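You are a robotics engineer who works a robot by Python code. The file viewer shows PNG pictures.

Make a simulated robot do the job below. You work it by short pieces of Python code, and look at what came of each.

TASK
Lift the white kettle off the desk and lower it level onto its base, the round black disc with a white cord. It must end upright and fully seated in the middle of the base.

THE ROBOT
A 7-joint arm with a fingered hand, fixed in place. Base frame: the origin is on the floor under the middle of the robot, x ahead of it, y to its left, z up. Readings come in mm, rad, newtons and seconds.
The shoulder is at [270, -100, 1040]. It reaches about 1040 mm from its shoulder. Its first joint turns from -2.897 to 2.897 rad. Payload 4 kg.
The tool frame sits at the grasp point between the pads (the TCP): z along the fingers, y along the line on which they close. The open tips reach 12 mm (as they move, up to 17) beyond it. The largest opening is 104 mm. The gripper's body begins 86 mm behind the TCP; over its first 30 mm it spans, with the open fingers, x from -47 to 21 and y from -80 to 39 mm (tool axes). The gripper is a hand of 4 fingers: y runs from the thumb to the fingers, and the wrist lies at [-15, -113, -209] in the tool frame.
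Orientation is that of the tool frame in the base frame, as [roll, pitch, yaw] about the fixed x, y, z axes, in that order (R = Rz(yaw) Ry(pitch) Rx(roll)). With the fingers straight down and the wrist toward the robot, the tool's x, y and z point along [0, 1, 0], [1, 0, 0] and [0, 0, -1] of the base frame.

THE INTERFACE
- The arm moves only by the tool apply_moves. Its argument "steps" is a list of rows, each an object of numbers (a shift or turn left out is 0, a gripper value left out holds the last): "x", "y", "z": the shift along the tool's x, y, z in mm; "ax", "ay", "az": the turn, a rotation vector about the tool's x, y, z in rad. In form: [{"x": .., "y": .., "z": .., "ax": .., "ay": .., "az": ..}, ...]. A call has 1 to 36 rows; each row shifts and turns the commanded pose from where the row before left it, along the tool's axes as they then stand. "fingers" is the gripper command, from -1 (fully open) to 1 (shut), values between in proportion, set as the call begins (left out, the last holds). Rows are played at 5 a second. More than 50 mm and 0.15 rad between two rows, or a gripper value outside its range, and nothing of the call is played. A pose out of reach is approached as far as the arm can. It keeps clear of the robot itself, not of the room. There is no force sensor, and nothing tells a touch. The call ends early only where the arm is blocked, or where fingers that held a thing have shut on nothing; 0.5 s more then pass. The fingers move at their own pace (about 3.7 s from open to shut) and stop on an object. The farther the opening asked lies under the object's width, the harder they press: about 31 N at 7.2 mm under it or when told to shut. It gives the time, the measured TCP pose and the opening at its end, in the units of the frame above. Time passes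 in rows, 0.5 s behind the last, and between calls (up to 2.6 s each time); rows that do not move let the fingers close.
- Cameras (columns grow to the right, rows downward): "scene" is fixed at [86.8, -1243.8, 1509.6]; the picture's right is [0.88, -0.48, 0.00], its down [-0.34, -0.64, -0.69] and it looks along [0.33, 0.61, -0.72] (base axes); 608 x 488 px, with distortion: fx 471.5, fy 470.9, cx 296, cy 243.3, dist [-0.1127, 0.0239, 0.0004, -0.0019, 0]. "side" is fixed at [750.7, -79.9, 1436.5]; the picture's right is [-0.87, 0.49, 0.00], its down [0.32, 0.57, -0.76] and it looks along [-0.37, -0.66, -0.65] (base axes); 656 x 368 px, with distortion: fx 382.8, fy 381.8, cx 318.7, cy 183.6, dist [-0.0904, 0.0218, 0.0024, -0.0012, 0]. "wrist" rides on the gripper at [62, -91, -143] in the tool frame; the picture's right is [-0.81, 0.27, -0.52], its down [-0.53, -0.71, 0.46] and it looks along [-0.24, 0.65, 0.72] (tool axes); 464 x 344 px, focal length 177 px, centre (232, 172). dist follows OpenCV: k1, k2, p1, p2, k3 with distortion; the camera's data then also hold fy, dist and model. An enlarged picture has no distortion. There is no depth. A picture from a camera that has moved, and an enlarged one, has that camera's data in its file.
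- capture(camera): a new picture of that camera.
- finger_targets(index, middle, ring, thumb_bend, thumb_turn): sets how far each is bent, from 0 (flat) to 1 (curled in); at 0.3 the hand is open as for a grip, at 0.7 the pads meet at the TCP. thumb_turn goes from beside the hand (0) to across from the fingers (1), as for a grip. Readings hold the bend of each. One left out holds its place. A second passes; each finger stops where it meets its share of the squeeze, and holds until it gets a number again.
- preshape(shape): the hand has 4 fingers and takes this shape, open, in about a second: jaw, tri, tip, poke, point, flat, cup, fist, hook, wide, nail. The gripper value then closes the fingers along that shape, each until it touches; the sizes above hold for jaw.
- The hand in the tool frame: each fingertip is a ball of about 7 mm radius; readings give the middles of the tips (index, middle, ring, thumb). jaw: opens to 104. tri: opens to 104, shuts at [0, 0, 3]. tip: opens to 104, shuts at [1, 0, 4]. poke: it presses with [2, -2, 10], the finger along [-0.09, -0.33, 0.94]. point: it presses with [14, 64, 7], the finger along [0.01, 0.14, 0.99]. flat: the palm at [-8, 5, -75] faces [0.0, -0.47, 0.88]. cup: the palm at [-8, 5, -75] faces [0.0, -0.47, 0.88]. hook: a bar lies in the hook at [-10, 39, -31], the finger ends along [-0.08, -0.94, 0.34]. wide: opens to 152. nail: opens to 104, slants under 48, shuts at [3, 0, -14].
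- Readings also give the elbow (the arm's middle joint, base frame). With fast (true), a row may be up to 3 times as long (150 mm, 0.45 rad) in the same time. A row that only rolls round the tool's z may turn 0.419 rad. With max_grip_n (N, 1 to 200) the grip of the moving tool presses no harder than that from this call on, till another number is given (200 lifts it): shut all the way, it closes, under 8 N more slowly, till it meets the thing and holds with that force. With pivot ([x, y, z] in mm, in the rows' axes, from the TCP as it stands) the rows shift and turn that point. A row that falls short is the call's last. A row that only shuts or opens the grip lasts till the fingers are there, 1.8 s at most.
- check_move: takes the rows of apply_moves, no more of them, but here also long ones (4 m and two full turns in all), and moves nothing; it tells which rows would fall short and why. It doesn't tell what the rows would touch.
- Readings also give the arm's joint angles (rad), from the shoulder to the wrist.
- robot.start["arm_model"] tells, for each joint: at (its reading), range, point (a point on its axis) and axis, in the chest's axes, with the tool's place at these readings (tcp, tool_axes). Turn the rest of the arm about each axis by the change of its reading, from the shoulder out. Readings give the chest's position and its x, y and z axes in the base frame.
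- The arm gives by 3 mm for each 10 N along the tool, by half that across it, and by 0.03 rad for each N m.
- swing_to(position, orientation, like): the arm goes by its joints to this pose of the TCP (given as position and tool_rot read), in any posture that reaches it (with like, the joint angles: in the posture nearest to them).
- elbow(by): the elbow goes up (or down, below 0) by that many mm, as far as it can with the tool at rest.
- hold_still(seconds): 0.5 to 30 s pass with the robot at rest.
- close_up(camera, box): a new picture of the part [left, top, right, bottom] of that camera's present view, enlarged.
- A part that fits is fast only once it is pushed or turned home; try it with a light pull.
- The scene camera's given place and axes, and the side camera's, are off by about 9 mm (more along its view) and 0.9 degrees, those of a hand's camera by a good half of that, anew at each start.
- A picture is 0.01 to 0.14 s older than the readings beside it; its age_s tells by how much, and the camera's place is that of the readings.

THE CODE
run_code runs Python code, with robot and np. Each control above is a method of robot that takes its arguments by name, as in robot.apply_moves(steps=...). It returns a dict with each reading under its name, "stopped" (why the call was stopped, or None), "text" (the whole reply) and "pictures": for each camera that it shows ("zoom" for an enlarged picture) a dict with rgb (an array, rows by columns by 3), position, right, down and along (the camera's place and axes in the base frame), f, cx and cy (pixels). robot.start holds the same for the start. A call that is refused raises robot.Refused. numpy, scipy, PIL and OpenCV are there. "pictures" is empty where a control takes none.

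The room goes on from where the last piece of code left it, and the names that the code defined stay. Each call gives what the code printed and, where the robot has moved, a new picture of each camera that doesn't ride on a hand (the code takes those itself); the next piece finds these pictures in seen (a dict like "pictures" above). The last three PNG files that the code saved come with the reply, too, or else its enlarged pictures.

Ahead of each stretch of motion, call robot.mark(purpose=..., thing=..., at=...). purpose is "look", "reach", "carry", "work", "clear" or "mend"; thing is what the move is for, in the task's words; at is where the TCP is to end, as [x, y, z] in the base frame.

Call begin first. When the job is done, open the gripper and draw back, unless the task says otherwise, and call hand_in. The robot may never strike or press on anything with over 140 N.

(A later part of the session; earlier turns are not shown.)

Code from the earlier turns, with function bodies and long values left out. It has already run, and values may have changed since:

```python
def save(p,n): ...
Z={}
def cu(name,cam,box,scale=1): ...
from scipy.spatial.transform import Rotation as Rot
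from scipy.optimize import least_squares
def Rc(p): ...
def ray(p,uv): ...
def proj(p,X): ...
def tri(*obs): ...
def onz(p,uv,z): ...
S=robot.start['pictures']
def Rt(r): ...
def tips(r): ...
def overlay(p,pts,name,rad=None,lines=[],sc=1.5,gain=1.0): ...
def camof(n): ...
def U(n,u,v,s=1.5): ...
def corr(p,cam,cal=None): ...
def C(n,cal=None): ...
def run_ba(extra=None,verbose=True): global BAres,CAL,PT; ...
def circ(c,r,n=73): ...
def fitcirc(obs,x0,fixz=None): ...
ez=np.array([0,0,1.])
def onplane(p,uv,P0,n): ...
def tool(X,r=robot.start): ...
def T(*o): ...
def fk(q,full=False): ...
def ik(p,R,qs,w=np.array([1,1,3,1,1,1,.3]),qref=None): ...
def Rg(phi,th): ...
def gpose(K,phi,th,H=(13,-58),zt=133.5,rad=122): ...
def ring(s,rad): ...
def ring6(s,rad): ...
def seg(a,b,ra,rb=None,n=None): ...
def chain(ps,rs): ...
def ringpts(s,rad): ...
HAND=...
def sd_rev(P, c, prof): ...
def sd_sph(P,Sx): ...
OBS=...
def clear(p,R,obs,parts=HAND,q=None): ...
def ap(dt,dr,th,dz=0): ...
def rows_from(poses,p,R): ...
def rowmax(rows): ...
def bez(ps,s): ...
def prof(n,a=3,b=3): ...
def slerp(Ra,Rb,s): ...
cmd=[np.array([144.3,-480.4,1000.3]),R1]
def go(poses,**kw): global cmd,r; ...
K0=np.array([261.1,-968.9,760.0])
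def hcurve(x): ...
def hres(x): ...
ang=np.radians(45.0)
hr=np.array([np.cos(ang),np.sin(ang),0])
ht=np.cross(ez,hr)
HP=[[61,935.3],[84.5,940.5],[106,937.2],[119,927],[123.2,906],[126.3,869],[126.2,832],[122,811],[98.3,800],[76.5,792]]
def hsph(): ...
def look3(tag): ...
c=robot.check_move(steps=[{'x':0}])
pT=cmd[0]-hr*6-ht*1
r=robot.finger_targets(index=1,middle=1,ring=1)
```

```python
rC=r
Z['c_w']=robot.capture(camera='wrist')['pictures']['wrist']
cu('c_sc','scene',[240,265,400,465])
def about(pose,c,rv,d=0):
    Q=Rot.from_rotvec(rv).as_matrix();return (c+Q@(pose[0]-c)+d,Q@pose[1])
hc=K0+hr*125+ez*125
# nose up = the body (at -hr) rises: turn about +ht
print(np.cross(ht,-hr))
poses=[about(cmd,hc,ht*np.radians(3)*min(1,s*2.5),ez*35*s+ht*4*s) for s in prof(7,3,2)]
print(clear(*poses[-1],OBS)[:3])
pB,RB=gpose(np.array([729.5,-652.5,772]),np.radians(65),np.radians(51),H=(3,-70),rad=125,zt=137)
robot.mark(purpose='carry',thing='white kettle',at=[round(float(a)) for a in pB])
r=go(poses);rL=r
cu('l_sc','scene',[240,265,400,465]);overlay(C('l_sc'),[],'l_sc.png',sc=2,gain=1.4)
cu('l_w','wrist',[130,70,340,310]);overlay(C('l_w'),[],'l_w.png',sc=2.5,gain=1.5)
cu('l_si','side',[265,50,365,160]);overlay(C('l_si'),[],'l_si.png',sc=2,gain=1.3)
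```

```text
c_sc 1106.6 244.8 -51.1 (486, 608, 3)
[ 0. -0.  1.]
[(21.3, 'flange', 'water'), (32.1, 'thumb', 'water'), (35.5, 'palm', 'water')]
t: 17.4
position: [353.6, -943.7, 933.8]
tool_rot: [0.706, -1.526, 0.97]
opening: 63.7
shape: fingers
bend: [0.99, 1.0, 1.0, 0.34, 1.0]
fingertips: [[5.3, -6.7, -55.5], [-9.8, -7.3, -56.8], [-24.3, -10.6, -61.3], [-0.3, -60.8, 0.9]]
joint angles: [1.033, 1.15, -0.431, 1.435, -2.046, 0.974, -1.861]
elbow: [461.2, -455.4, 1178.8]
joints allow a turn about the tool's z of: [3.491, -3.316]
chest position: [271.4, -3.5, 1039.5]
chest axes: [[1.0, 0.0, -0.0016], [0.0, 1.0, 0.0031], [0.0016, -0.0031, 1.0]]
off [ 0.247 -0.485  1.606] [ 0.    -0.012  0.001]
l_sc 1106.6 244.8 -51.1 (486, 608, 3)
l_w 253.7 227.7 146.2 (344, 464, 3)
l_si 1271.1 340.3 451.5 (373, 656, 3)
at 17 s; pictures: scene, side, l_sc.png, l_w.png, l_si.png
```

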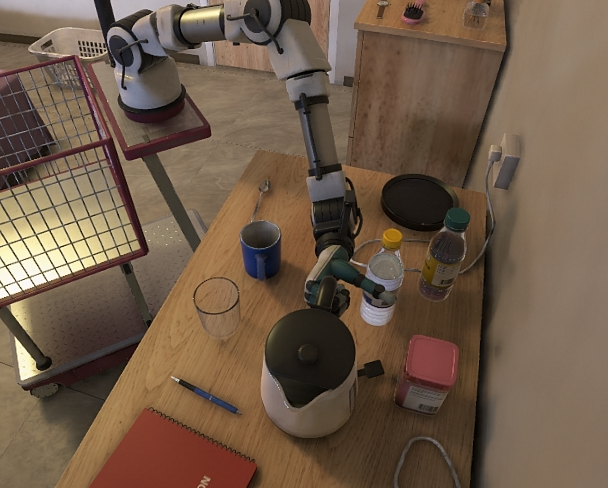

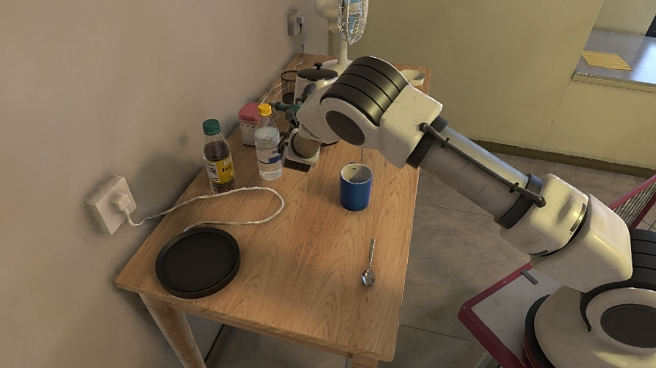

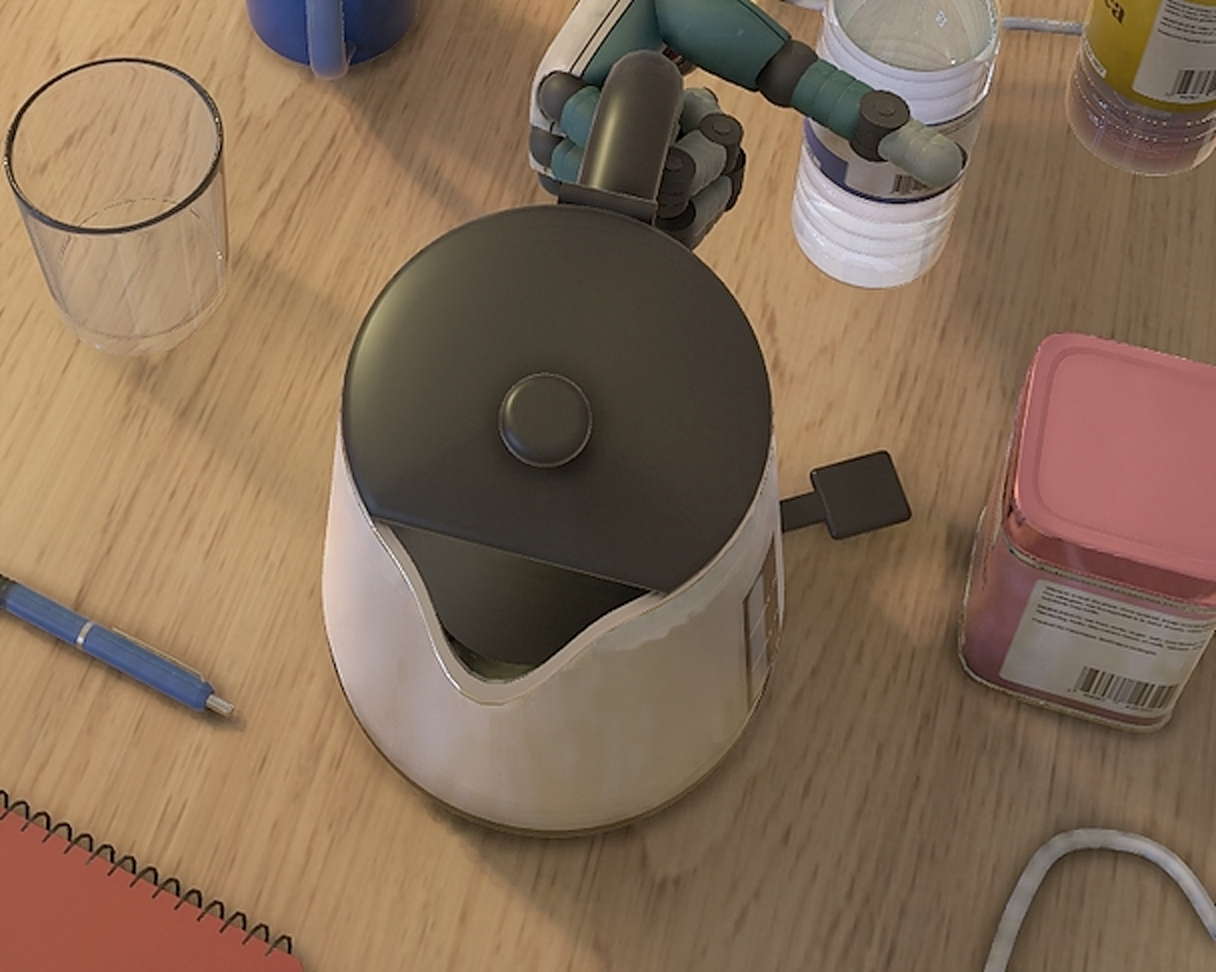

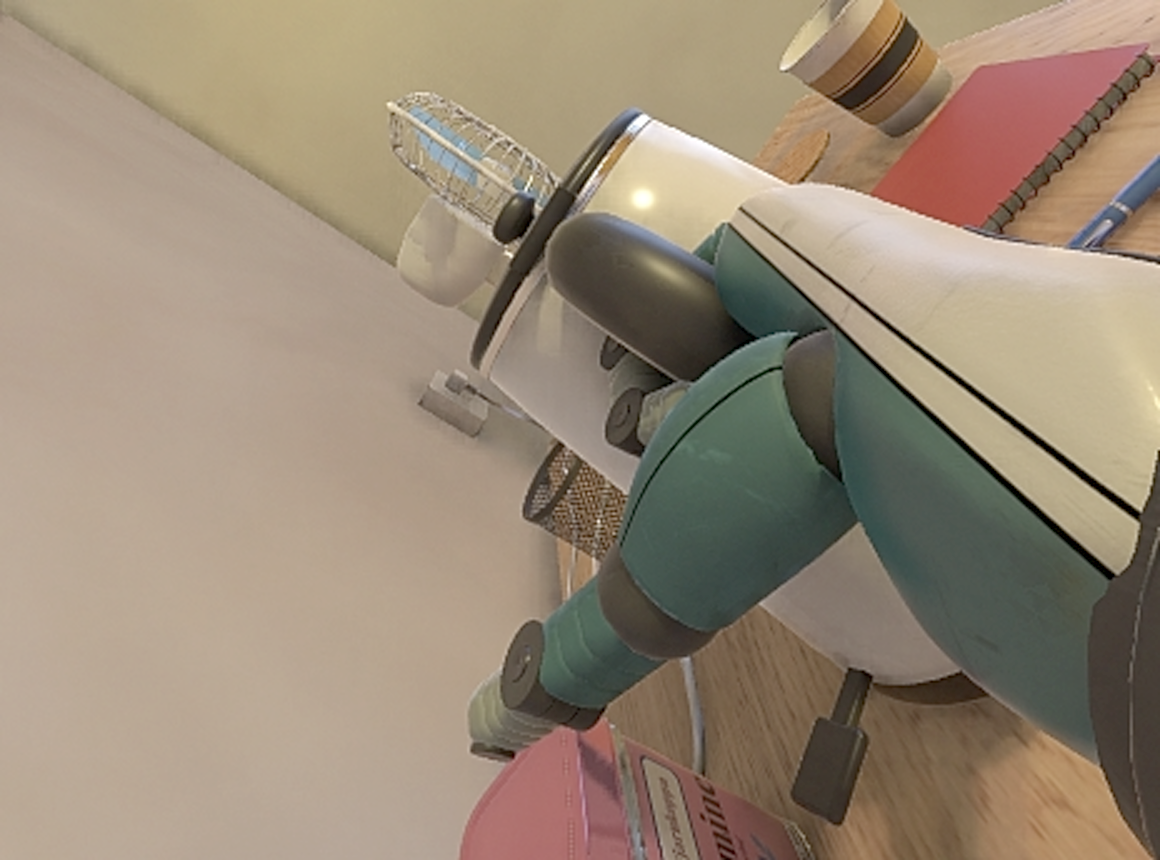

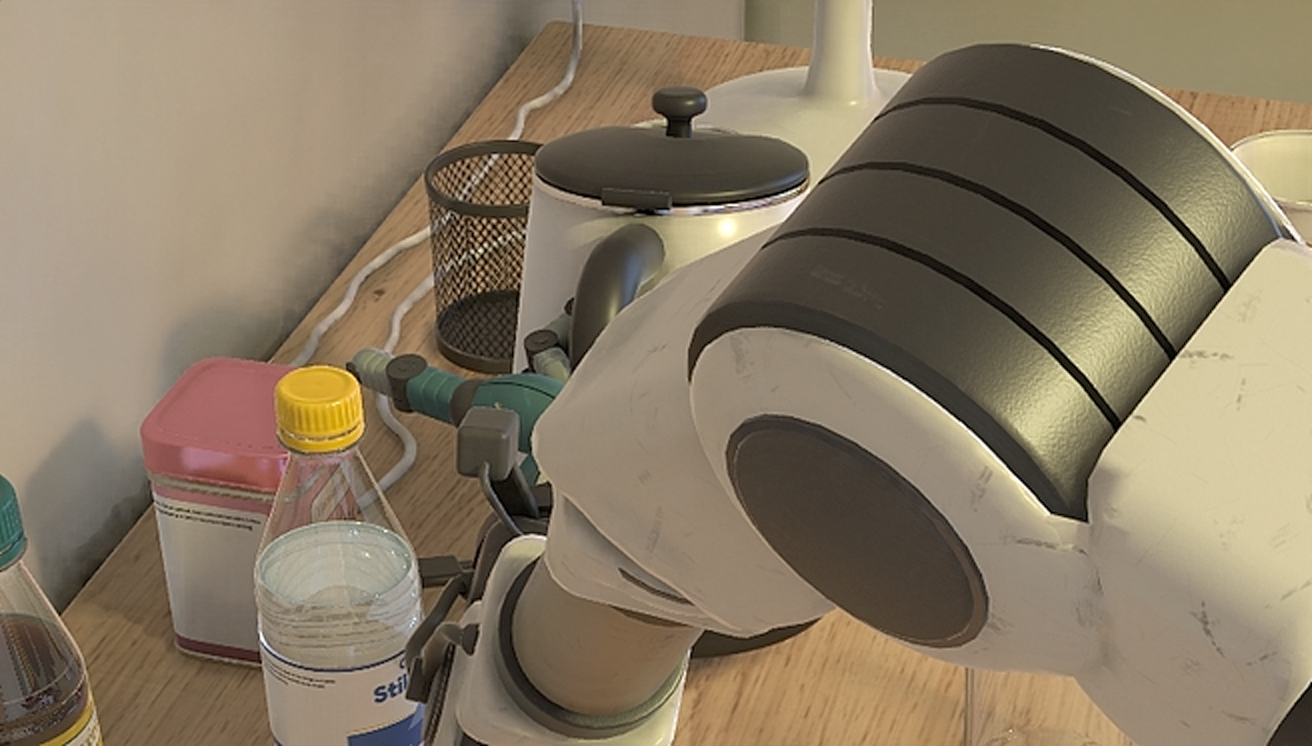

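```python
RK0=np.array([hr,ht,ez]).T
KL={k:(PT[k]-K0)@RK0 for k in ('knob','hingeL','hingeR')}
for k,o in {'swA':[U('k2_sc',729,401),U('in_w',890,797,2.5)],'swB':[U('k2_sc',749,455),U('in_w',839,772,2.5)],'swC':[U('k2_sc',666,414),U('in_w',917,706,2.5)],'swD':[U('k2_sc',685,467),U('in_w',868,688,2.5)]}.items():
    X,e=T(*o);KL[k]=(X-K0)@RK0;print(k,KL[k],e)
X=onplane(C('k2_sc'),U('k2_sc',398,495)[1],K0,ht);KL['spout']=(X-K0)@RK0
print(KL)
def fitk(pts,sil=[],x0=None,verbose=True):
    # sil: (obs, radius, height) points on a circle round the kettle's axis
    def res(x):
        R=Rot.from_rotvec(x[3:]).as_matrix();o=[]
        for k,(n,uv) in pts:
            p=C(n);X=x[:3]+R@KL[k];o+=list((proj(p,X)[0]-uv)*np.dot(X-p['position'],p['along'])/p['f'])
        for (n,uv),rad,h in sil:
            oo,d=ray(C(n),uv);c=x[:3]+circ([0,0,h],rad,2000)@R.T;o.append(np.linalg.norm(np.cross(c-oo,d),axis=1).min())
        return np.array(o)
    s=least_squares(res,np.r_[K0,0,0,ang] if x0 is None else x0,loss='soft_l1',x_scale=[1,1,1,.01,.01,.01],diff_step=1e-4);R=Rot.from_rotvec(s.x[3:]).as_matrix()
    low=(s.x[:3]+circ([0,0,0],77.5)@R.T)[:,2]
    if verbose: print('foot',s.x[:3],'yaw/pitch(nose up +)/roll',Rot.from_matrix(R).as_euler('ZYX',degrees=True),'tilt',np.degrees(np.arccos(R[2,2])),'foot z',low.min(),low.max(),'\nres',s.fun.round(1))
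    return s.x[:3],R
Kl,RKl=fitk([('knob',U('l_sc',545,418,2)),('knob',U('l_si',679,94,2)),('knob',U('l_w',508,213,2.5)),('hingeL',U('l_sc',562,191,2)),('hingeR',U('l_sc',656,211,2)),('hingeL',U('l_si',671,198,2)),('hingeR',U('l_si',603,193,2)),
 ('swA',U('l_sc',887,452,2)),('swB',U('l_sc',912,516,2)),('swC',U('l_sc',811,472,2)),('swD',U('l_sc',835,537,2)),('swA',U('l_w',840,822,2.5)),('swB',U('l_w',792,797,2.5)),('swC',U('l_w',865,732,2.5)),('swD',U('l_w',820,717,2.5)),('spout',U('l_sc',487,705,2))])
Rk_t=Rt(rL).T@RKl;Kk_t=tool(Kl,rL)
print('handle line in tool',[(Kk_t+Rk_t@np.array([a,0,b-760])).round(1).tolist() for a,b in HP])
```

```text
swA [  73.534 -102.15    20.213] [0.4, 0.4]
swB [  52.304 -114.818   20.8  ] [0.3, 0.3]
swC [ 59.56  -78.348  21.292] [0.0, 0.0]
swD [ 38.792 -90.466  21.883] [0.1, 0.1]
{'knob': array([-13.587,  -0.395, 222.753]), 'hingeL': array([ 61.452,  13.773, 199.508]), 'hingeR': array([ 62.558, -14.409, 199.151]), 'swA': array([  73.534, -102.15 ,   20.213]), 'swB': array([  52.304, -114.818,   20.8  ]), 'swC': array([ 59.56 , -78.348,  21.292]), 'swD': array([ 38.792, -90.466,  21.883]), 'spout': array([-69.453,  -0.   , 167.449])}
foot [ 271.394 -945.525  773.936] yaw/pitch(nose up +)/roll [ 47.062 -10.535   1.663] tilt 10.663837908077815 foot z 759.5972445888573 788.2738703059448 
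res [ 0.   0.4  0.9  0.1  0.8  2.5 -0.4 -0.3  0.3 -0.5  0.2 -1.   0.3 -0.5 -0.5 -0.1  0.1  0.8  0.3 -0.   0.3  0.2 -0.2 -0.1  0.8  0.1 -0.2 -0.1  0.
 -0.1  1.5 -5.7]
handle line in tool [[22.6, 58.2, -20.5], [33.0, 41.7, -34.6], [34.6, 25.4, -48.9], [27.6, 14.3, -59.0], [8.1, 8.1, -65.4], [-27.2, 0.4, -73.8], [-63.2, -5.0, -80.3], [-84.6, -5.0, -81.3], [-100.7, 10.8, -68.1], [-113.4, 25.7, -55.5]]
at 17 s; pictures: none, as the robot has not moved
```

```python
KL.pop('spout')
zk=RKl[:,2];ax=np.cross(zk,ez);rv=ax/np.linalg.norm(ax)*np.arcsin(np.linalg.norm(ax));print(rv)
hc=np.array(rL['position'])+Rt(rL)@np.array([0,6,-67])
poses=[about(cmd,hc,rv*s,ez*4*s+ht*3*s) for s in prof(6,2,2)]
print(clear(*poses[-1],OBS)[:4])
r=go(poses);rL2=r
cu('l2_sc','scene',[240,265,400,465]);overlay(C('l2_sc'),[],'l2_sc.png',sc=2,gain=1.4)
cu('l2_w','wrist',[130,70,340,310]);overlay(C('l2_w'),[],'l2_w.png',sc=2.5,gain=1.5)
cu('l2_si','side',[265,50,365,160]);overlay(C('l2_si'),[],'l2_si.png',sc=2,gain=1.3)
```

```text
[-0.154  0.104  0.   ]
[(21.8, 'flange', 'water'), (33.7, 'thumb', 'water'), (36.1, 'wrist', 'mug'), (38.5, 'palm', 'water')]
t: 19.0
position: [351.5, -941.2, 946.6]
tool_rot: [0.732, -1.334, 0.942]
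opening: 64.3
shape: fingers
bend: [0.99, 1.0, 1.0, 0.34, 1.0]
fingertips: [[5.6, -6.5, -57.5], [-9.8, -7.1, -56.8], [-24.3, -10.6, -61.3], [-0.3, -60.8, 0.9]]
joint angles: [1.025, 1.225, -0.473, 1.393, -2.075, 1.141, -1.81]
elbow: [467.7, -462.9, 1149.7]
joints allow a turn about the tool's z of: [3.491, -2.967]
chest position: [271.4, -3.6, 1039.5]
chest axes: [[1.0, 0.0, -0.0016], [0.0, 1.0, 0.0032], [0.0016, -0.0032, 1.0]]
off [-0.239 -0.86   1.679] [-0.    -0.002 -0.   ]
l2_sc 1106.6 244.8 -51.1 (486, 608, 3)
l2_w 253.7 227.7 146.2 (344, 464, 3)
l2_si 1271.1 340.3 451.5 (373, 656, 3)
at 19 s; pictures: scene, side, l2_sc.png, l2_w.png, l2_si.png
```

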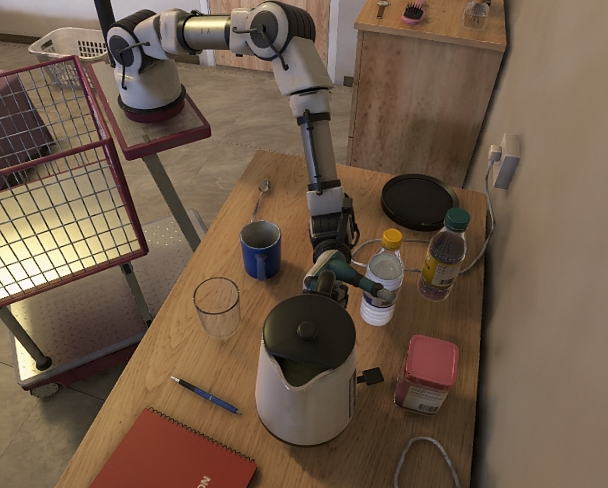

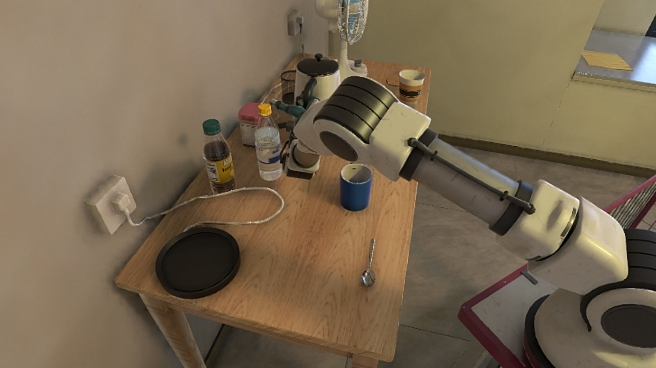

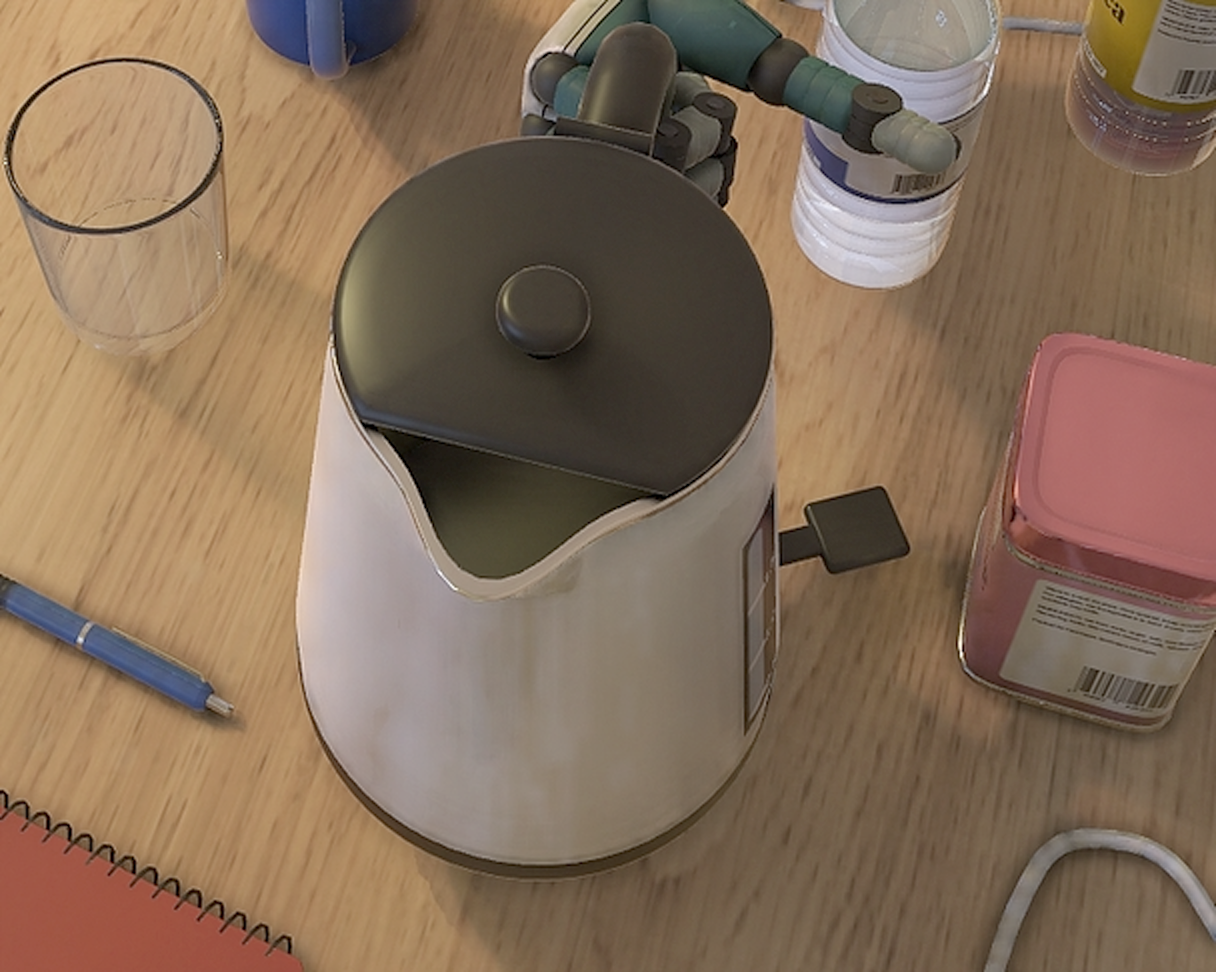

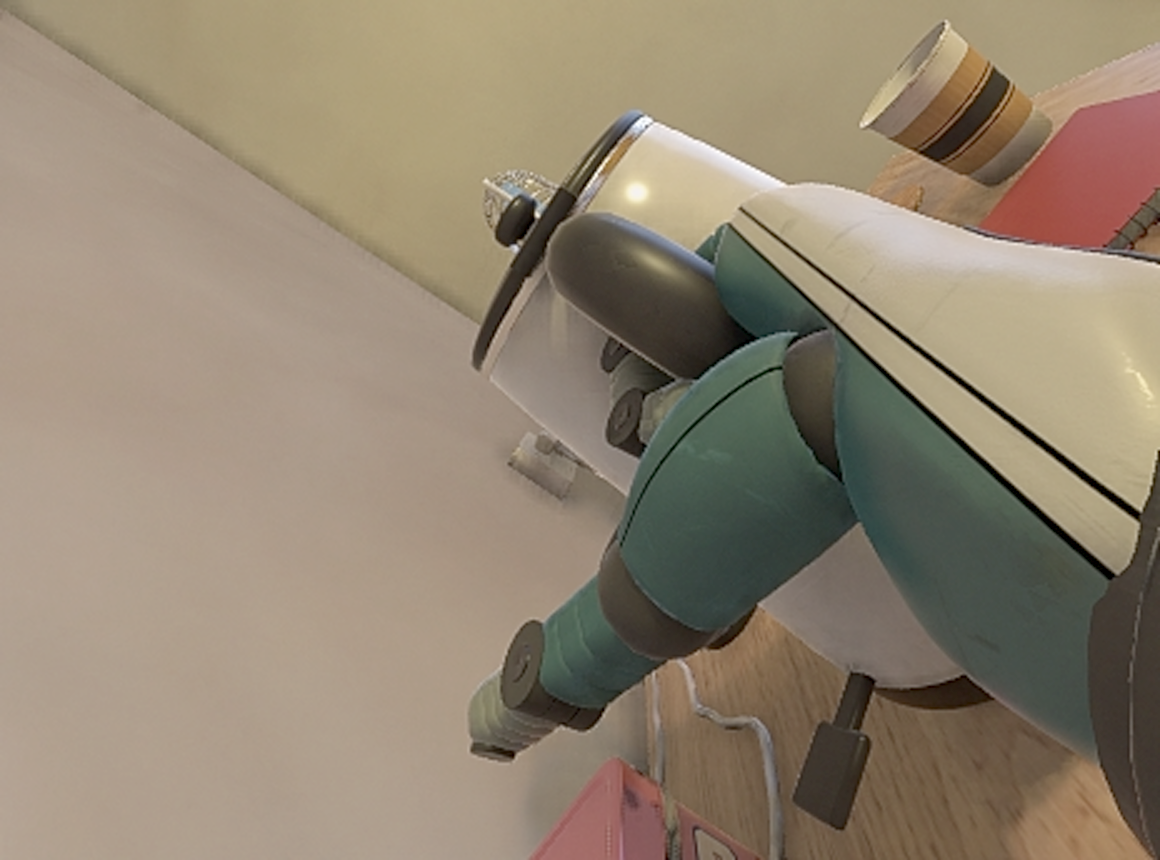

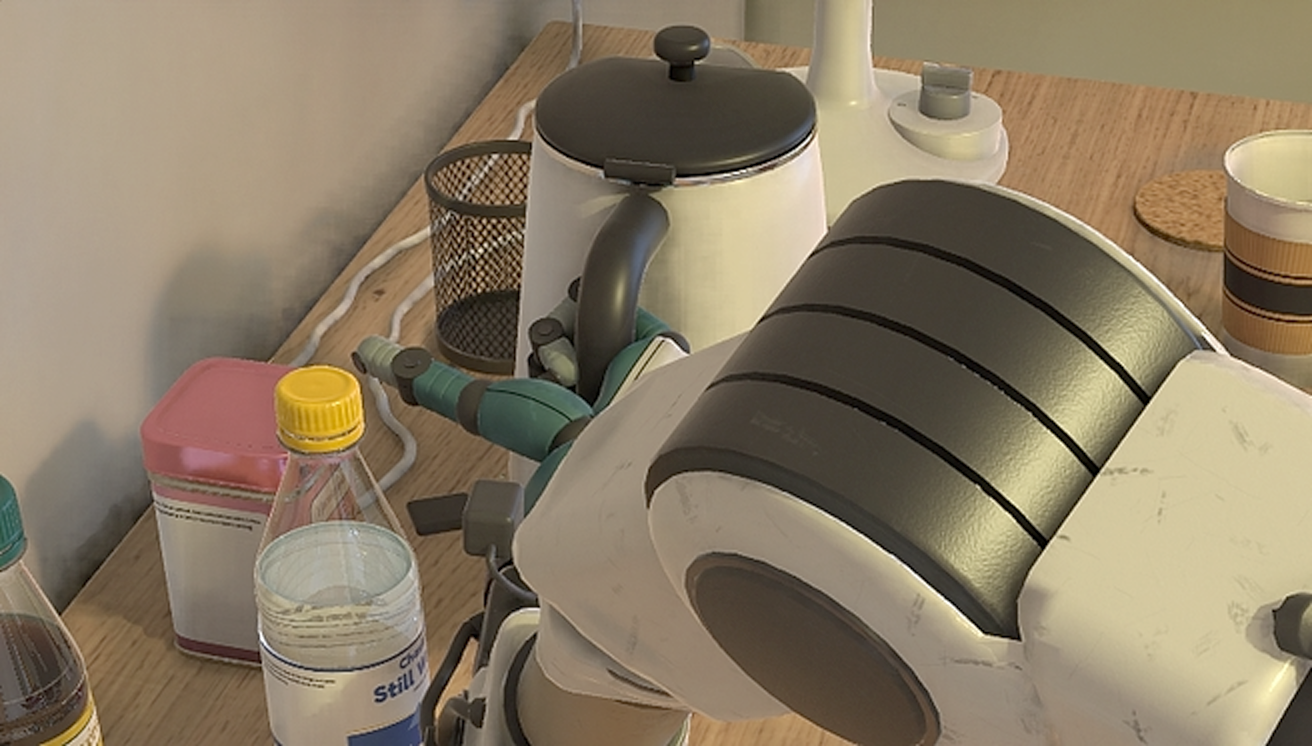

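```python
Kl,RKl=fitk([('knob',U('l2_sc',543,307,2)),('knob',U('l2_si',682,35,2)),('knob',U('l2_w',510,215,2.5)),('hingeL',U('l2_sc',558,124,2)),('hingeR',U('l2_sc',654,144,2)),('hingeL',U('l2_si',674,172,2)),('hingeR',U('l2_si',606,165,2)),
 ('swA',U('l2_sc',883,487,2)),('swB',U('l2_sc',909,550,2)),('swC',U('l2_sc',805,506,2)),('swD',U('l2_sc',831,570,2)),('swA',U('l2_w',843,828,2.5)),('swB',U('l2_w',795,802,2.5)),('swC',U('l2_w',868,736,2.5)),('swD',U('l2_w',822,722,2.5))])
Rk_t=Rt(rL2).T@RKl;Kk_t=tool(Kl,rL2)
KET={'kbody':np.vstack([np.c_[circ([0,0,h],r_,37),np.zeros(37)] for h,r_ in [(0,20),(0,50),(0,78),(13,78.5),(50,75),(100,70),(150,65),(195,61)]]),
 'switch':seg((39,-67,20),(63,-109,20),14),'spout':seg((-60,0,190),(-85,0,195),10),'khandle':chain([(a,0,b-760) for a,b in HP],[11]*len(HP))}
def held(): return {**HAND,**{k:np.c_[Kk_t+v[:,:3]@Rk_t.T,v[:,3]] for k,v in KET.items()}}
def kpose(K,yaw):
    RK=Rot.from_euler('z',yaw,degrees=True).as_matrix();R=RK@Rk_t.T;return np.array(K)-R@Kk_t,R
B0=np.array([729.5,-652.6,772])
q=np.array(r['joint angles'])
for yaw in (47,55,65,75,85,95):
    p,R=kpose(B0+ez*30,yaw);qq,e=ik(p,R,q+[-.6,0,0,0,0,0,0],w=np.ones(7));J=fk(qq,True)[2]
    print(yaw,qq.round(2),round(e,1),J[3].round(0),J[5].round(0),clear(p,R,OBS,held(),qq)[:5],proj(corr(S['side'],'side'),J[[3,4,5]]).round(0).tolist())
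```

```text
foot [ 253.712 -966.42   798.886] yaw/pitch(nose up +)/roll [47.63   0.22   0.274] tilt 0.3518304211114533 foot z 798.4097700560108 799.3613485641476 
res [ 0.7 -0.4  0.3  0.5  1.4  2.5 -0.3 -0.4  0.1 -0.9  0.4 -1.   0.  -0.1 -0.3  0.1  1.   0.5  0.6 -0.1  0.8 -0.2  0.  -0.6  0.7 -0.1 -0.1 -0.2  0.3
 -0.5]
47 [ 0.36  1.31 -0.21  1.03 -1.5   1.69 -2.41] 0.0 [ 661. -255. 1110.] [ 915. -418.  882.] [(3.9, 'switch', 'socket'), (20.0, 'kbody', 'socket'), (42.0, 'kbody', 'desk'), (48.0, 'switch', 'desk'), (49.8, 'switch', 'wall')] [[311.0, 304.0], [205.0, 330.0], [106.0, 375.0]]
55 [ 0.3   1.23 -0.26  1.25 -1.55  1.58 -2.26] 0.0 [ 661. -233. 1145.] [ 880. -394.  882.] [(20.3, 'kbody', 'socket'), (21.3, 'switch', 'socket'), (42.0, 'kbody', 'desk'), (48.0, 'switch', 'desk'), (60.1, 'switch', 'wall')] [[322.0, 302.0], [215.0, 334.0], [133.0, 379.0]]
65 [ 0.24  1.16 -0.32  1.48 -1.66  1.46 -2.06] 0.0 [ 660. -209. 1176.] [ 833. -372.  882.] [(20.3, 'kbody', 'socket'), (41.0, 'switch', 'socket'), (42.0, 'kbody', 'desk'), (48.0, 'switch', 'desk'), (62.0, 'wrist', 'desk')] [[340.0, 303.0], [234.0, 338.0], [169.0, 377.0]]
75 [ 0.19  1.11 -0.38  1.68 -1.82  1.38 -1.86] 0.0 [ 656. -191. 1197.] [ 783. -358.  882.] [(20.3, 'kbody', 'socket'), (42.0, 'kbody', 'desk'), (48.0, 'switch', 'desk'), (57.6, 'switch', 'socket'), (62.0, 'wrist', 'desk')] [[358.0, 304.0], [255.0, 338.0], [205.0, 369.0]]
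85 [ 0.18  1.07 -0.41  1.84 -2.02  1.36 -1.65] 0.0 [ 651. -186. 1211.] [ 731. -353.  882.] [(20.3, 'kbody', 'socket'), (42.0, 'kbody', 'desk'), (48.0, 'switch', 'desk'), (62.0, 'wrist', 'desk'), (63.0, 'khandle', 'desk')] [[369.0, 295.0], [276.0, 328.0], [240.0, 356.0]]
95 [ 0.21  1.04 -0.43  1.98 -2.26  1.42 -1.47] 0.0 [ 643. -197. 1222.] [ 679. -358.  882.] [(20.3, 'kbody', 'socket'), (42.0, 'kbody', 'desk'), (48.0, 'switch', 'desk'), (58.3, 'spout', 'socket'), (62.0, 'wrist', 'desk')] [[371.0, 270.0], [292.0, 306.0], [271.0, 338.0]]
at 19 s; pictures: none, as the robot has not moved
```

```python
offp=np.array(rL2['position'])-cmd[0];offR=Rt(rL2)@cmd[1].T
def kcmd(K,yaw):
    p,R=kpose(K,yaw);return p-offp,offR.T@R
cp=[Kl,Kl+[-10,15,150],np.array([250,-690,960]),np.array([480,-620,920]),np.array([722,-640,930]),np.array([729.5,-652.6,812])]
ss=np.linspace(0,1,400);cv=np.array([bez(cp,s) for s in ss]);L_=np.r_[0,np.cumsum(np.linalg.norm(np.diff(cv,axis=0),axis=1))];print(L_[-1])
poses=[];q=np.array(r['joint angles']);Hd=held()
for u in prof(32,5,6):
    K=bez(cp,np.interp(u*L_[-1],L_,ss));v=np.clip((u-.08)/.85,0,1);yaw=47.6+(75-47.6)*(3*v*v-2*v**3)
    poses.append(kcmd(K,yaw));p,R=kpose(K,yaw);q,e=ik(p,R,q,w=np.ones(7))
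    print(K.round(0),round(yaw),q.round(2),clear(p,R,OBS,Hd,q)[:2])
rows=rows_from(poses,*cmd);print(rows[0],rowmax(rows));print(robot.check_move(steps=rows)['text'])
```

```text
749.6746239386122
[ 253. -966.  804.] 48 [ 1.03  1.23 -0.47  1.38 -2.07  1.13 -1.82] [(-2.7, 'switch', 'tin'), (21.8, 'flange', 'water')]
[ 253. -964.  813.] 48 [ 1.02  1.21 -0.47  1.4  -2.07  1.13 -1.82] [(-1.2, 'switch', 'tin'), (23.6, 'flange', 'water')]
[ 252. -960.  826.] 48 [ 1.02  1.18 -0.48  1.43 -2.08  1.13 -1.82] [(1.9, 'switch', 'tin'), (28.0, 'flange', 'water')]
[ 252. -952.  843.] 48 [ 1.    1.13 -0.49  1.47 -2.09  1.13 -1.81] [(7.7, 'switch', 'tin'), (37.1, 'flange', 'water')]
[ 252. -937.  862.] 48 [ 0.98  1.08 -0.5   1.54 -2.11  1.13 -1.8 ] [(18.2, 'switch', 'tin'), (40.3, 'thumb', 'water')]
[ 255. -917.  881.] 48 [ 0.95  1.02 -0.5   1.63 -2.12  1.15 -1.78] [(39.6, 'switch', 'tin'), (44.4, 'thumb', 'water')]
[ 261. -893.  896.] 48 [ 0.91  0.96 -0.51  1.72 -2.14  1.17 -1.76] [(52.0, 'switch', 'water'), (53.2, 'thumb', 'water')]
[ 269. -869.  907.] 49 [ 0.88  0.9  -0.51  1.81 -2.16  1.2  -1.74] [(33.2, 'switch', 'water'), (59.5, 'kbody', 'glass')]
[ 280. -844.  916.] 50 [ 0.84  0.85 -0.51  1.9  -2.17  1.23 -1.72] [(19.7, 'switch', 'water'), (63.9, 'kbody', 'glass')]
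[ 293. -820.  922.] 52 [ 0.79  0.81 -0.51  1.98 -2.18  1.27 -1.71] [(13.6, 'switch', 'water'), (65.8, 'kbody', 'water')]
[ 309. -797.  927.] 53 [ 0.75  0.77 -0.5   2.04 -2.18  1.3  -1.69] [(20.2, 'switch', 'water'), (58.7, 'kbody', 'water')]
[ 327. -775.  930.] 54 [ 0.71  0.74 -0.49  2.1  -2.17  1.33 -1.68] [(37.3, 'switch', 'water'), (53.3, 'kbody', 'water')]
[ 347. -755.  932.] 56 [ 0.67  0.71 -0.48  2.15 -2.17  1.36 -1.68] [(50.0, 'kbody', 'water'), (59.4, 'switch', 'water')]
[ 368. -737.  932.] 58 [ 0.62  0.69 -0.46  2.19 -2.15  1.39 -1.68] [(49.0, 'kbody', 'water'), (75.5, 'kbody', 'mug')]
[ 391. -720.  932.] 60 [ 0.58  0.68 -0.44  2.22 -2.14  1.42 -1.68] [(50.4, 'kbody', 'water'), (75.2, 'kbody', 'mug')]
[ 415. -706.  931.] 62 [ 0.54  0.67 -0.42  2.23 -2.12  1.44 -1.69] [(54.4, 'kbody', 'water'), (74.1, 'kbody', 'mug')]
[ 440. -693.  929.] 63 [ 0.5   0.67 -0.4   2.24 -2.1   1.46 -1.69] [(60.9, 'kbody', 'water'), (72.4, 'kbody', 'mug')]
[ 466. -681.  927.] 65 [ 0.47  0.67 -0.38  2.23 -2.08  1.47 -1.71] [(69.6, 'kbody', 'water'), (74.7, 'kbody', 'mug')]
[ 492. -672.  924.] 67 [ 0.44  0.68 -0.35  2.22 -2.06  1.48 -1.72] [(80.8, 'kbody', 'water'), (83.9, 'kbody', 'mug')]
[ 519. -664.  920.] 68 [ 0.41  0.69 -0.33  2.2  -2.05  1.49 -1.73] [(93.8, 'kbody', 'water'), (99.4, 'kbody', 'mug')]
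[ 546. -657.  916.] 70 [ 0.39  0.71 -0.31  2.17 -2.03  1.49 -1.75] [(103.4, 'kbody', 'tea'), (108.4, 'kbody', 'water')]
[ 574. -652.  911.] 71 [ 0.36  0.73 -0.3   2.13 -2.02  1.5  -1.77] [(103.3, 'kbody', 'tea'), (124.3, 'kbody', 'water')]
[ 601. -648.  905.] 73 [ 0.35  0.76 -0.28  2.08 -2.    1.5  -1.8 ] [(105.2, 'kbody', 'tea'), (110.2, 'switch', 'socket')]
[ 628. -646.  897.] 74 [ 0.33  0.79 -0.26  2.03 -1.99  1.49 -1.82] [(96.8, 'switch', 'socket'), (109.0, 'kbody', 'tea')]
[ 655. -645.  888.] 74 [ 0.32  0.83 -0.25  1.96 -1.97  1.49 -1.85] [(85.7, 'switch', 'socket'), (86.3, 'kbody', 'socket')]
[ 681. -645.  876.] 75 [ 0.31  0.87 -0.24  1.89 -1.96  1.49 -1.88] [(64.1, 'kbody', 'socket'), (77.1, 'switch', 'socket')]
[ 701. -646.  863.] 75 [ 0.31  0.92 -0.23  1.83 -1.94  1.49 -1.9 ] [(46.3, 'kbody', 'socket'), (71.1, 'switch', 'socket')]
[ 715. -648.  849.] 75 [ 0.31  0.96 -0.22  1.77 -1.93  1.49 -1.91] [(33.9, 'kbody', 'socket'), (65.7, 'switch', 'socket')]
[ 724. -650.  835.] 75 [ 0.31  1.   -0.21  1.73 -1.92  1.49 -1.92] [(26.4, 'kbody', 'socket'), (61.7, 'switch', 'socket')]
[ 728. -651.  824.] 75 [ 0.31  1.03 -0.21  1.71 -1.92  1.49 -1.92] [(22.5, 'kbody', 'socket'), (59.3, 'switch', 'socket')]
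[ 729. -652.  816.] 75 [ 0.32  1.05 -0.21  1.69 -1.92  1.49 -1.91] [(20.9, 'kbody', 'socket'), (56.0, 'kbody', 'desk')]
[ 730. -653.  812.] 75 [ 0.32  1.05 -0.21  1.69 -1.92  1.5  -1.91] [(20.3, 'kbody', 'socket'), (52.0, 'kbody', 'desk')]
{'x': 5.05198463992145, 'y': 1.9648564005265818, 'z': 0.21304348989579458, 'ax': -0.0017167975212839706, 'ay': 0.0008357363916322376, 'az': 0.0058589114590775725} (np.float64(29.781410210859313), np.float64(0.03178830898890886))
every row is in reach
fingertips at the last pose, as now bent (base frame): [[777.0, -534.0, 955.0], [777.0, -536.0, 940.0], [777.0, -534.0, 924.0], [854.0, -553.0, 952.0]]
at 19 s; pictures: scene, side
```

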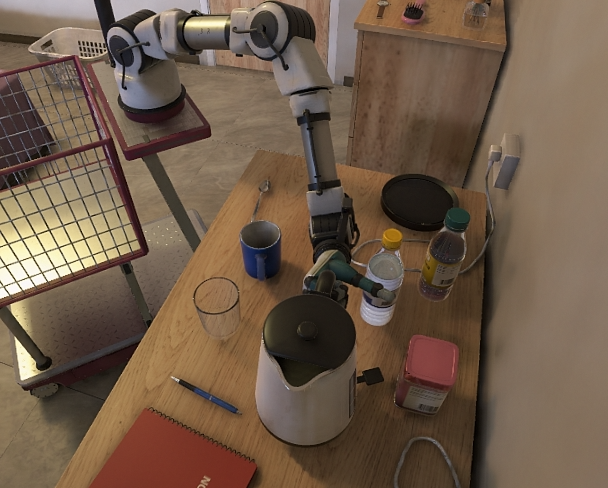

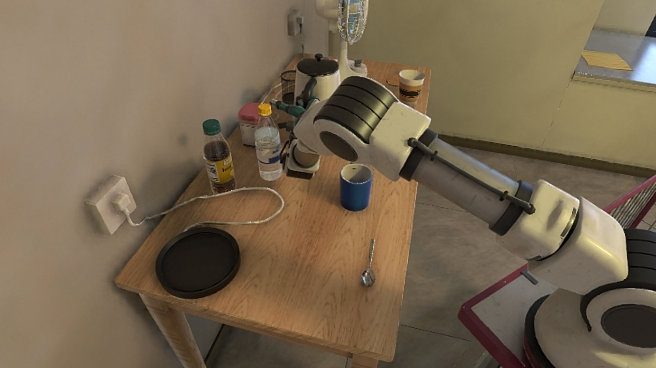

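```python
b=onz(C('l2_sc'),U('l2_sc',964,668,2)[1],760);print(b)
for z in (860,870,880):
    print(z,[onz(C('l2_sc'),U('l2_sc',*a,2)[1],z).round(0).tolist() for a in [(1018,520),(1048,338)]],[onz(C('l2_si'),U('l2_si',*a,2)[1],z).round(0).tolist() for a in [(200,358),(143,432)]])
cs=np.array([onz(C('l2_sc'),U('l2_sc',*a,2)[1],868) for a in [(1018,520),(1048,338)]]+[onz(C('l2_si'),U('l2_si',*a,2)[1],868) for a in [(200,358),(143,432)]]);tin=cs.mean(0);print(tin,np.linalg.norm(cs-tin,axis=1))
u_=cs[1]-cs[0];u_/=np.linalg.norm(u_);v_=np.cross(ez,u_)
def sdtin(P):
    D=P[:,:3]-tin;q_=np.c_[np.abs(D@u_)-42,np.abs(D@v_)-42,D[:,2]-4];return np.linalg.norm(np.maximum(q_,0),axis=1)+np.minimum(q_.max(1),0)
OBS['tin']=sdtin
cp=[Kl,Kl+[-35,25,150],np.array([175,-640,990]),np.array([470,-590,930]),np.array([715,-625,930]),np.array([729.5,-652.6,812])]
cv=np.array([bez(cp,s) for s in ss]);L_=np.r_[0,np.cumsum(np.linalg.norm(np.diff(cv,axis=0),axis=1))];print(L_[-1])
poses=[];q=np.array(r['joint angles'])
for u in prof(33,5,6):
    K=bez(cp,np.interp(u*L_[-1],L_,ss));v=np.clip((u-.15)/.8,0,1);yaw=47.6+(75-47.6)*(3*v*v-2*v**3)
    poses.append(kcmd(K,yaw));p,R=kpose(K,yaw);q,e=ik(p,R,q,w=np.ones(7))
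    print(K.round(0),round(yaw),q.round(2),clear(p,R,OBS,Hd,q)[:2])
rows=rows_from(poses,*cmd);print(rows[0],rowmax(rows));print(robot.check_move(steps=rows)['text'])
```

```text
[  389.116 -1028.905   760.   ]
860 [[393.0, -1026.0, 860.0], [442.0, -977.0, 860.0]] [[430.0, -1106.0, 860.0], [477.0, -1055.0, 860.0]]
870 [[388.0, -1030.0, 870.0], [437.0, -981.0, 870.0]] [[436.0, -1088.0, 870.0], [482.0, -1038.0, 870.0]]
880 [[383.0, -1033.0, 880.0], [431.0, -986.0, 880.0]] [[442.0, -1070.0, 880.0], [486.0, -1021.0, 880.0]]
[  435.515 -1035.653   868.   ] [47.08  55.034 55.748 45.473]
808.5442104008936
[ 253. -966.  804.] 48 [ 1.03  1.23 -0.47  1.38 -2.07  1.13 -1.82] [(16.8, 'switch', 'tin'), (22.4, 'flange', 'water')]
[ 250. -963.  813.] 48 [ 1.03  1.21 -0.48  1.4  -2.08  1.13 -1.81] [(20.2, 'switch', 'tin'), (25.6, 'flange', 'water')]
[ 247. -958.  826.] 48 [ 1.02  1.17 -0.48  1.44 -2.09  1.13 -1.8 ] [(26.2, 'switch', 'tin'), (31.9, 'flange', 'water')]
[ 243. -948.  843.] 48 [ 1.01  1.13 -0.49  1.5  -2.11  1.13 -1.79] [(35.9, 'switch', 'tin'), (40.2, 'wrist', 'mug')]
[ 239. -933.  861.] 48 [ 0.99  1.07 -0.5   1.57 -2.13  1.14 -1.77] [(46.5, 'wrist', 'mug'), (50.2, 'thumb', 'water')]
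[ 236. -911.  881.] 48 [ 0.96  1.01 -0.52  1.67 -2.15  1.15 -1.75] [(56.6, 'thumb', 'water'), (57.6, 'wrist', 'mug')]
[ 236. -887.  897.] 48 [ 0.93  0.95 -0.52  1.76 -2.17  1.18 -1.73] [(51.9, 'kbody', 'glass'), (67.0, 'thumb', 'water')]
[ 239. -861.  910.] 48 [ 0.9   0.89 -0.53  1.85 -2.18  1.2  -1.71] [(57.6, 'kbody', 'glass'), (60.9, 'switch', 'water')]
[ 245. -834.  921.] 48 [ 0.86  0.83 -0.53  1.94 -2.19  1.24 -1.69] [(54.8, 'switch', 'water'), (68.3, 'kbody', 'glass')]
[ 254. -808.  930.] 49 [ 0.82  0.78 -0.53  2.03 -2.2   1.27 -1.68] [(53.2, 'switch', 'water'), (76.9, 'kbody', 'glass')]
[ 267. -782.  936.] 50 [ 0.77  0.74 -0.53  2.1  -2.2   1.31 -1.67] [(57.0, 'switch', 'water'), (82.0, 'kbody', 'mug')]
[ 284. -758.  941.] 52 [ 0.73  0.7  -0.52  2.17 -2.19  1.34 -1.66] [(66.6, 'switch', 'water'), (83.9, 'kbody', 'mug')]
[ 303. -736.  944.] 53 [ 0.68  0.66 -0.51  2.23 -2.17  1.38 -1.66] [(80.9, 'switch', 'water'), (86.8, 'kbody', 'mug')]
[ 324. -716.  945.] 55 [ 0.64  0.64 -0.49  2.27 -2.15  1.41 -1.66] [(88.1, 'kbody', 'mug'), (93.6, 'kbody', 'glass')]
[ 348. -698.  945.] 56 [ 0.59  0.62 -0.47  2.3  -2.13  1.44 -1.67] [(88.2, 'kbody', 'mug'), (94.0, 'kbody', 'water')]
[ 373. -683.  944.] 58 [ 0.55  0.61 -0.44  2.32 -2.1   1.46 -1.68] [(87.3, 'kbody', 'mug'), (93.8, 'kbody', 'water')]
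[ 399. -670.  942.] 60 [ 0.5   0.61 -0.42  2.33 -2.08  1.48 -1.69] [(85.4, 'kbody', 'mug'), (94.9, 'kbody', 'water')]
[ 426. -658.  940.] 62 [ 0.47  0.61 -0.39  2.32 -2.05  1.5  -1.7 ] [(82.7, 'kbody', 'mug'), (97.8, 'kbody', 'water')]
[ 454. -649.  936.] 64 [ 0.43  0.62 -0.37  2.31 -2.03  1.51 -1.71] [(80.0, 'kbody', 'mug'), (102.6, 'kbody', 'water')]
[ 482. -642.  932.] 66 [ 0.4   0.63 -0.34  2.29 -2.01  1.52 -1.72] [(84.7, 'kbody', 'mug'), (109.5, 'kbody', 'water')]
[ 510. -636.  927.] 67 [ 0.37  0.65 -0.32  2.26 -2.    1.52 -1.74] [(97.9, 'kbody', 'mug'), (118.3, 'kbody', 'water')]
[ 539. -632.  922.] 69 [ 0.35  0.68 -0.3   2.22 -1.98  1.52 -1.76] [(116.7, 'kbody', 'mug'), (129.2, 'kbody', 'water')]
[ 567. -630.  916.] 71 [ 0.33  0.7  -0.28  2.17 -1.97  1.52 -1.78] [(126.0, 'kbody', 'tea'), (138.9, 'kbody', 'mug')]
[ 596. -629.  908.] 72 [ 0.32  0.74 -0.27  2.12 -1.97  1.52 -1.8 ] [(124.4, 'kbody', 'tea'), (126.9, 'switch', 'socket')]
[ 624. -629.  900.] 73 [ 0.31  0.77 -0.25  2.06 -1.96  1.52 -1.82] [(111.9, 'switch', 'socket'), (121.0, 'kbody', 'socket')]
[ 651. -631.  889.] 74 [ 0.3   0.81 -0.24  1.99 -1.95  1.51 -1.85] [(96.6, 'kbody', 'socket'), (98.8, 'switch', 'socket')]
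[ 678. -634.  877.] 75 [ 0.3   0.86 -0.23  1.91 -1.94  1.5  -1.87] [(72.2, 'kbody', 'socket'), (87.7, 'switch', 'socket')]
[ 698. -638.  863.] 75 [ 0.3   0.91 -0.22  1.84 -1.93  1.5  -1.89] [(53.0, 'kbody', 'socket'), (79.1, 'switch', 'socket')]
[ 713. -643.  849.] 75 [ 0.3   0.96 -0.22  1.78 -1.92  1.49 -1.91] [(38.9, 'kbody', 'socket'), (71.3, 'switch', 'socket')]
[ 722. -647.  835.] 75 [ 0.31  1.   -0.21  1.74 -1.92  1.49 -1.91] [(29.6, 'kbody', 'socket'), (65.2, 'switch', 'socket')]
[ 727. -650.  824.] 75 [ 0.31  1.03 -0.21  1.71 -1.92  1.49 -1.91] [(24.2, 'kbody', 'socket'), (61.1, 'switch', 'socket')]
[ 729. -652.  816.] 75 [ 0.31  1.05 -0.21  1.7  -1.91  1.49 -1.91] [(21.4, 'kbody', 'socket'), (56.0, 'kbody', 'desk')]
[ 730. -653.  812.] 75 [ 0.31  1.05 -0.21  1.69 -1.91  1.49 -1.91] [(20.3, 'kbody', 'socket'), (52.0, 'kbody', 'desk')]
{'x': 5.019519641255126, 'y': 2.7240399352814655, 'z': -0.19727135747865374, 'ax': -0.0017167975212839706, 'ay': 0.0008357363916322376, 'az': 0.0058589114590775725} (np.float64(30.79984627456806), np.float64(0.03257925740712237))
every row is in reach
fingertips at the last pose, as now bent (base frame): [[777.0, -533.0, 955.0], [777.0, -536.0, 940.0], [777.0, -533.0, 924.0], [854.0, -553.0, 952.0]]
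at 19 s; pictures: scene, side
```

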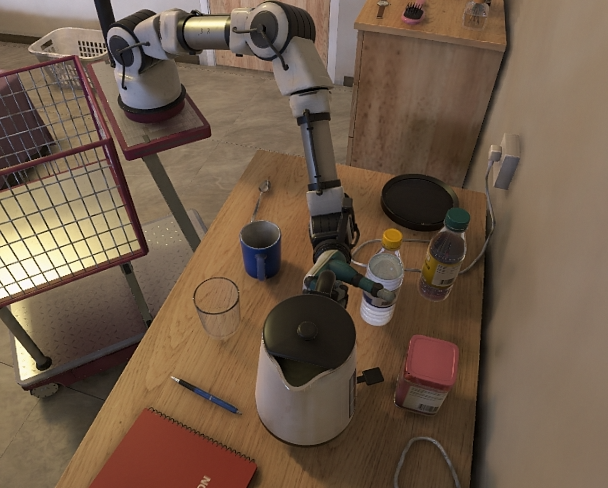

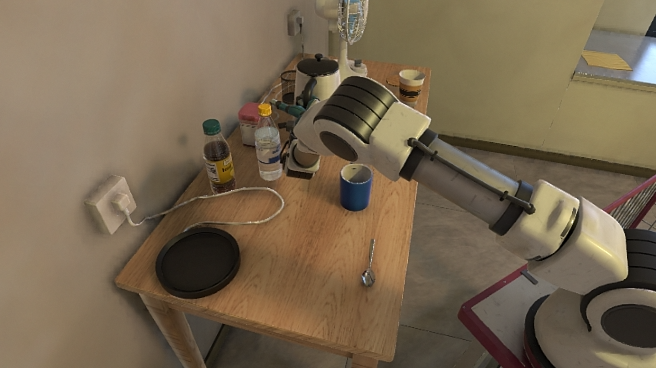

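```python
pB,RB=kpose(B0,75)
robot.mark(purpose='carry',thing='white kettle',at=[round(float(a)) for a in pB])
r=go(poses);rA=r
cu('ab_sc','scene',[365,60,525,250]);overlay(C('ab_sc'),[],'ab_sc.png',sc=2,gain=1.4)
cu('ab_w','wrist',[130,70,340,310]);overlay(C('ab_w'),[],'ab_w.png',sc=2.5,gain=1.5)
cu('ab_si','side',[95,140,265,310]);overlay(C('ab_si'),[],'ab_si.png',sc=2,gain=1.3)
```

```text
t: 26.1
position: [804.1, -584.2, 960.9]
tool_rot: [0.735, -1.337, 1.418]
opening: 64.3
shape: fingers
bend: [0.99, 1.0, 1.0, 0.34, 1.0]
fingertips: [[5.6, -6.5, -57.5], [-9.8, -7.1, -56.8], [-24.3, -10.6, -61.3], [-0.3, -60.8, 0.9]]
joint angles: [0.298, 1.044, -0.227, 1.705, -1.908, 1.485, -1.901]
elbow: [634.6, -222.3, 1217.6]
joints allow a turn about the tool's z of: [2.094, -2.967]
chest position: [271.9, -2.3, 1037.9]
chest axes: [[1.0, 0.0, -0.0022], [0.0, 1.0, 0.0019], [0.0022, -0.0019, 1.0]]
off [-0.053  0.553  2.278] [0.    0.004 0.001]
ab_sc 1150.2 -73.9 469.6 (486, 608, 3)
ab_w 253.7 227.7 146.2 (344, 464, 3)
ab_si 809.5 629.9 96.1 (373, 656, 3)
at 26 s; pictures: scene, side, ab_sc.png, ab_w.png, ab_si.png
```

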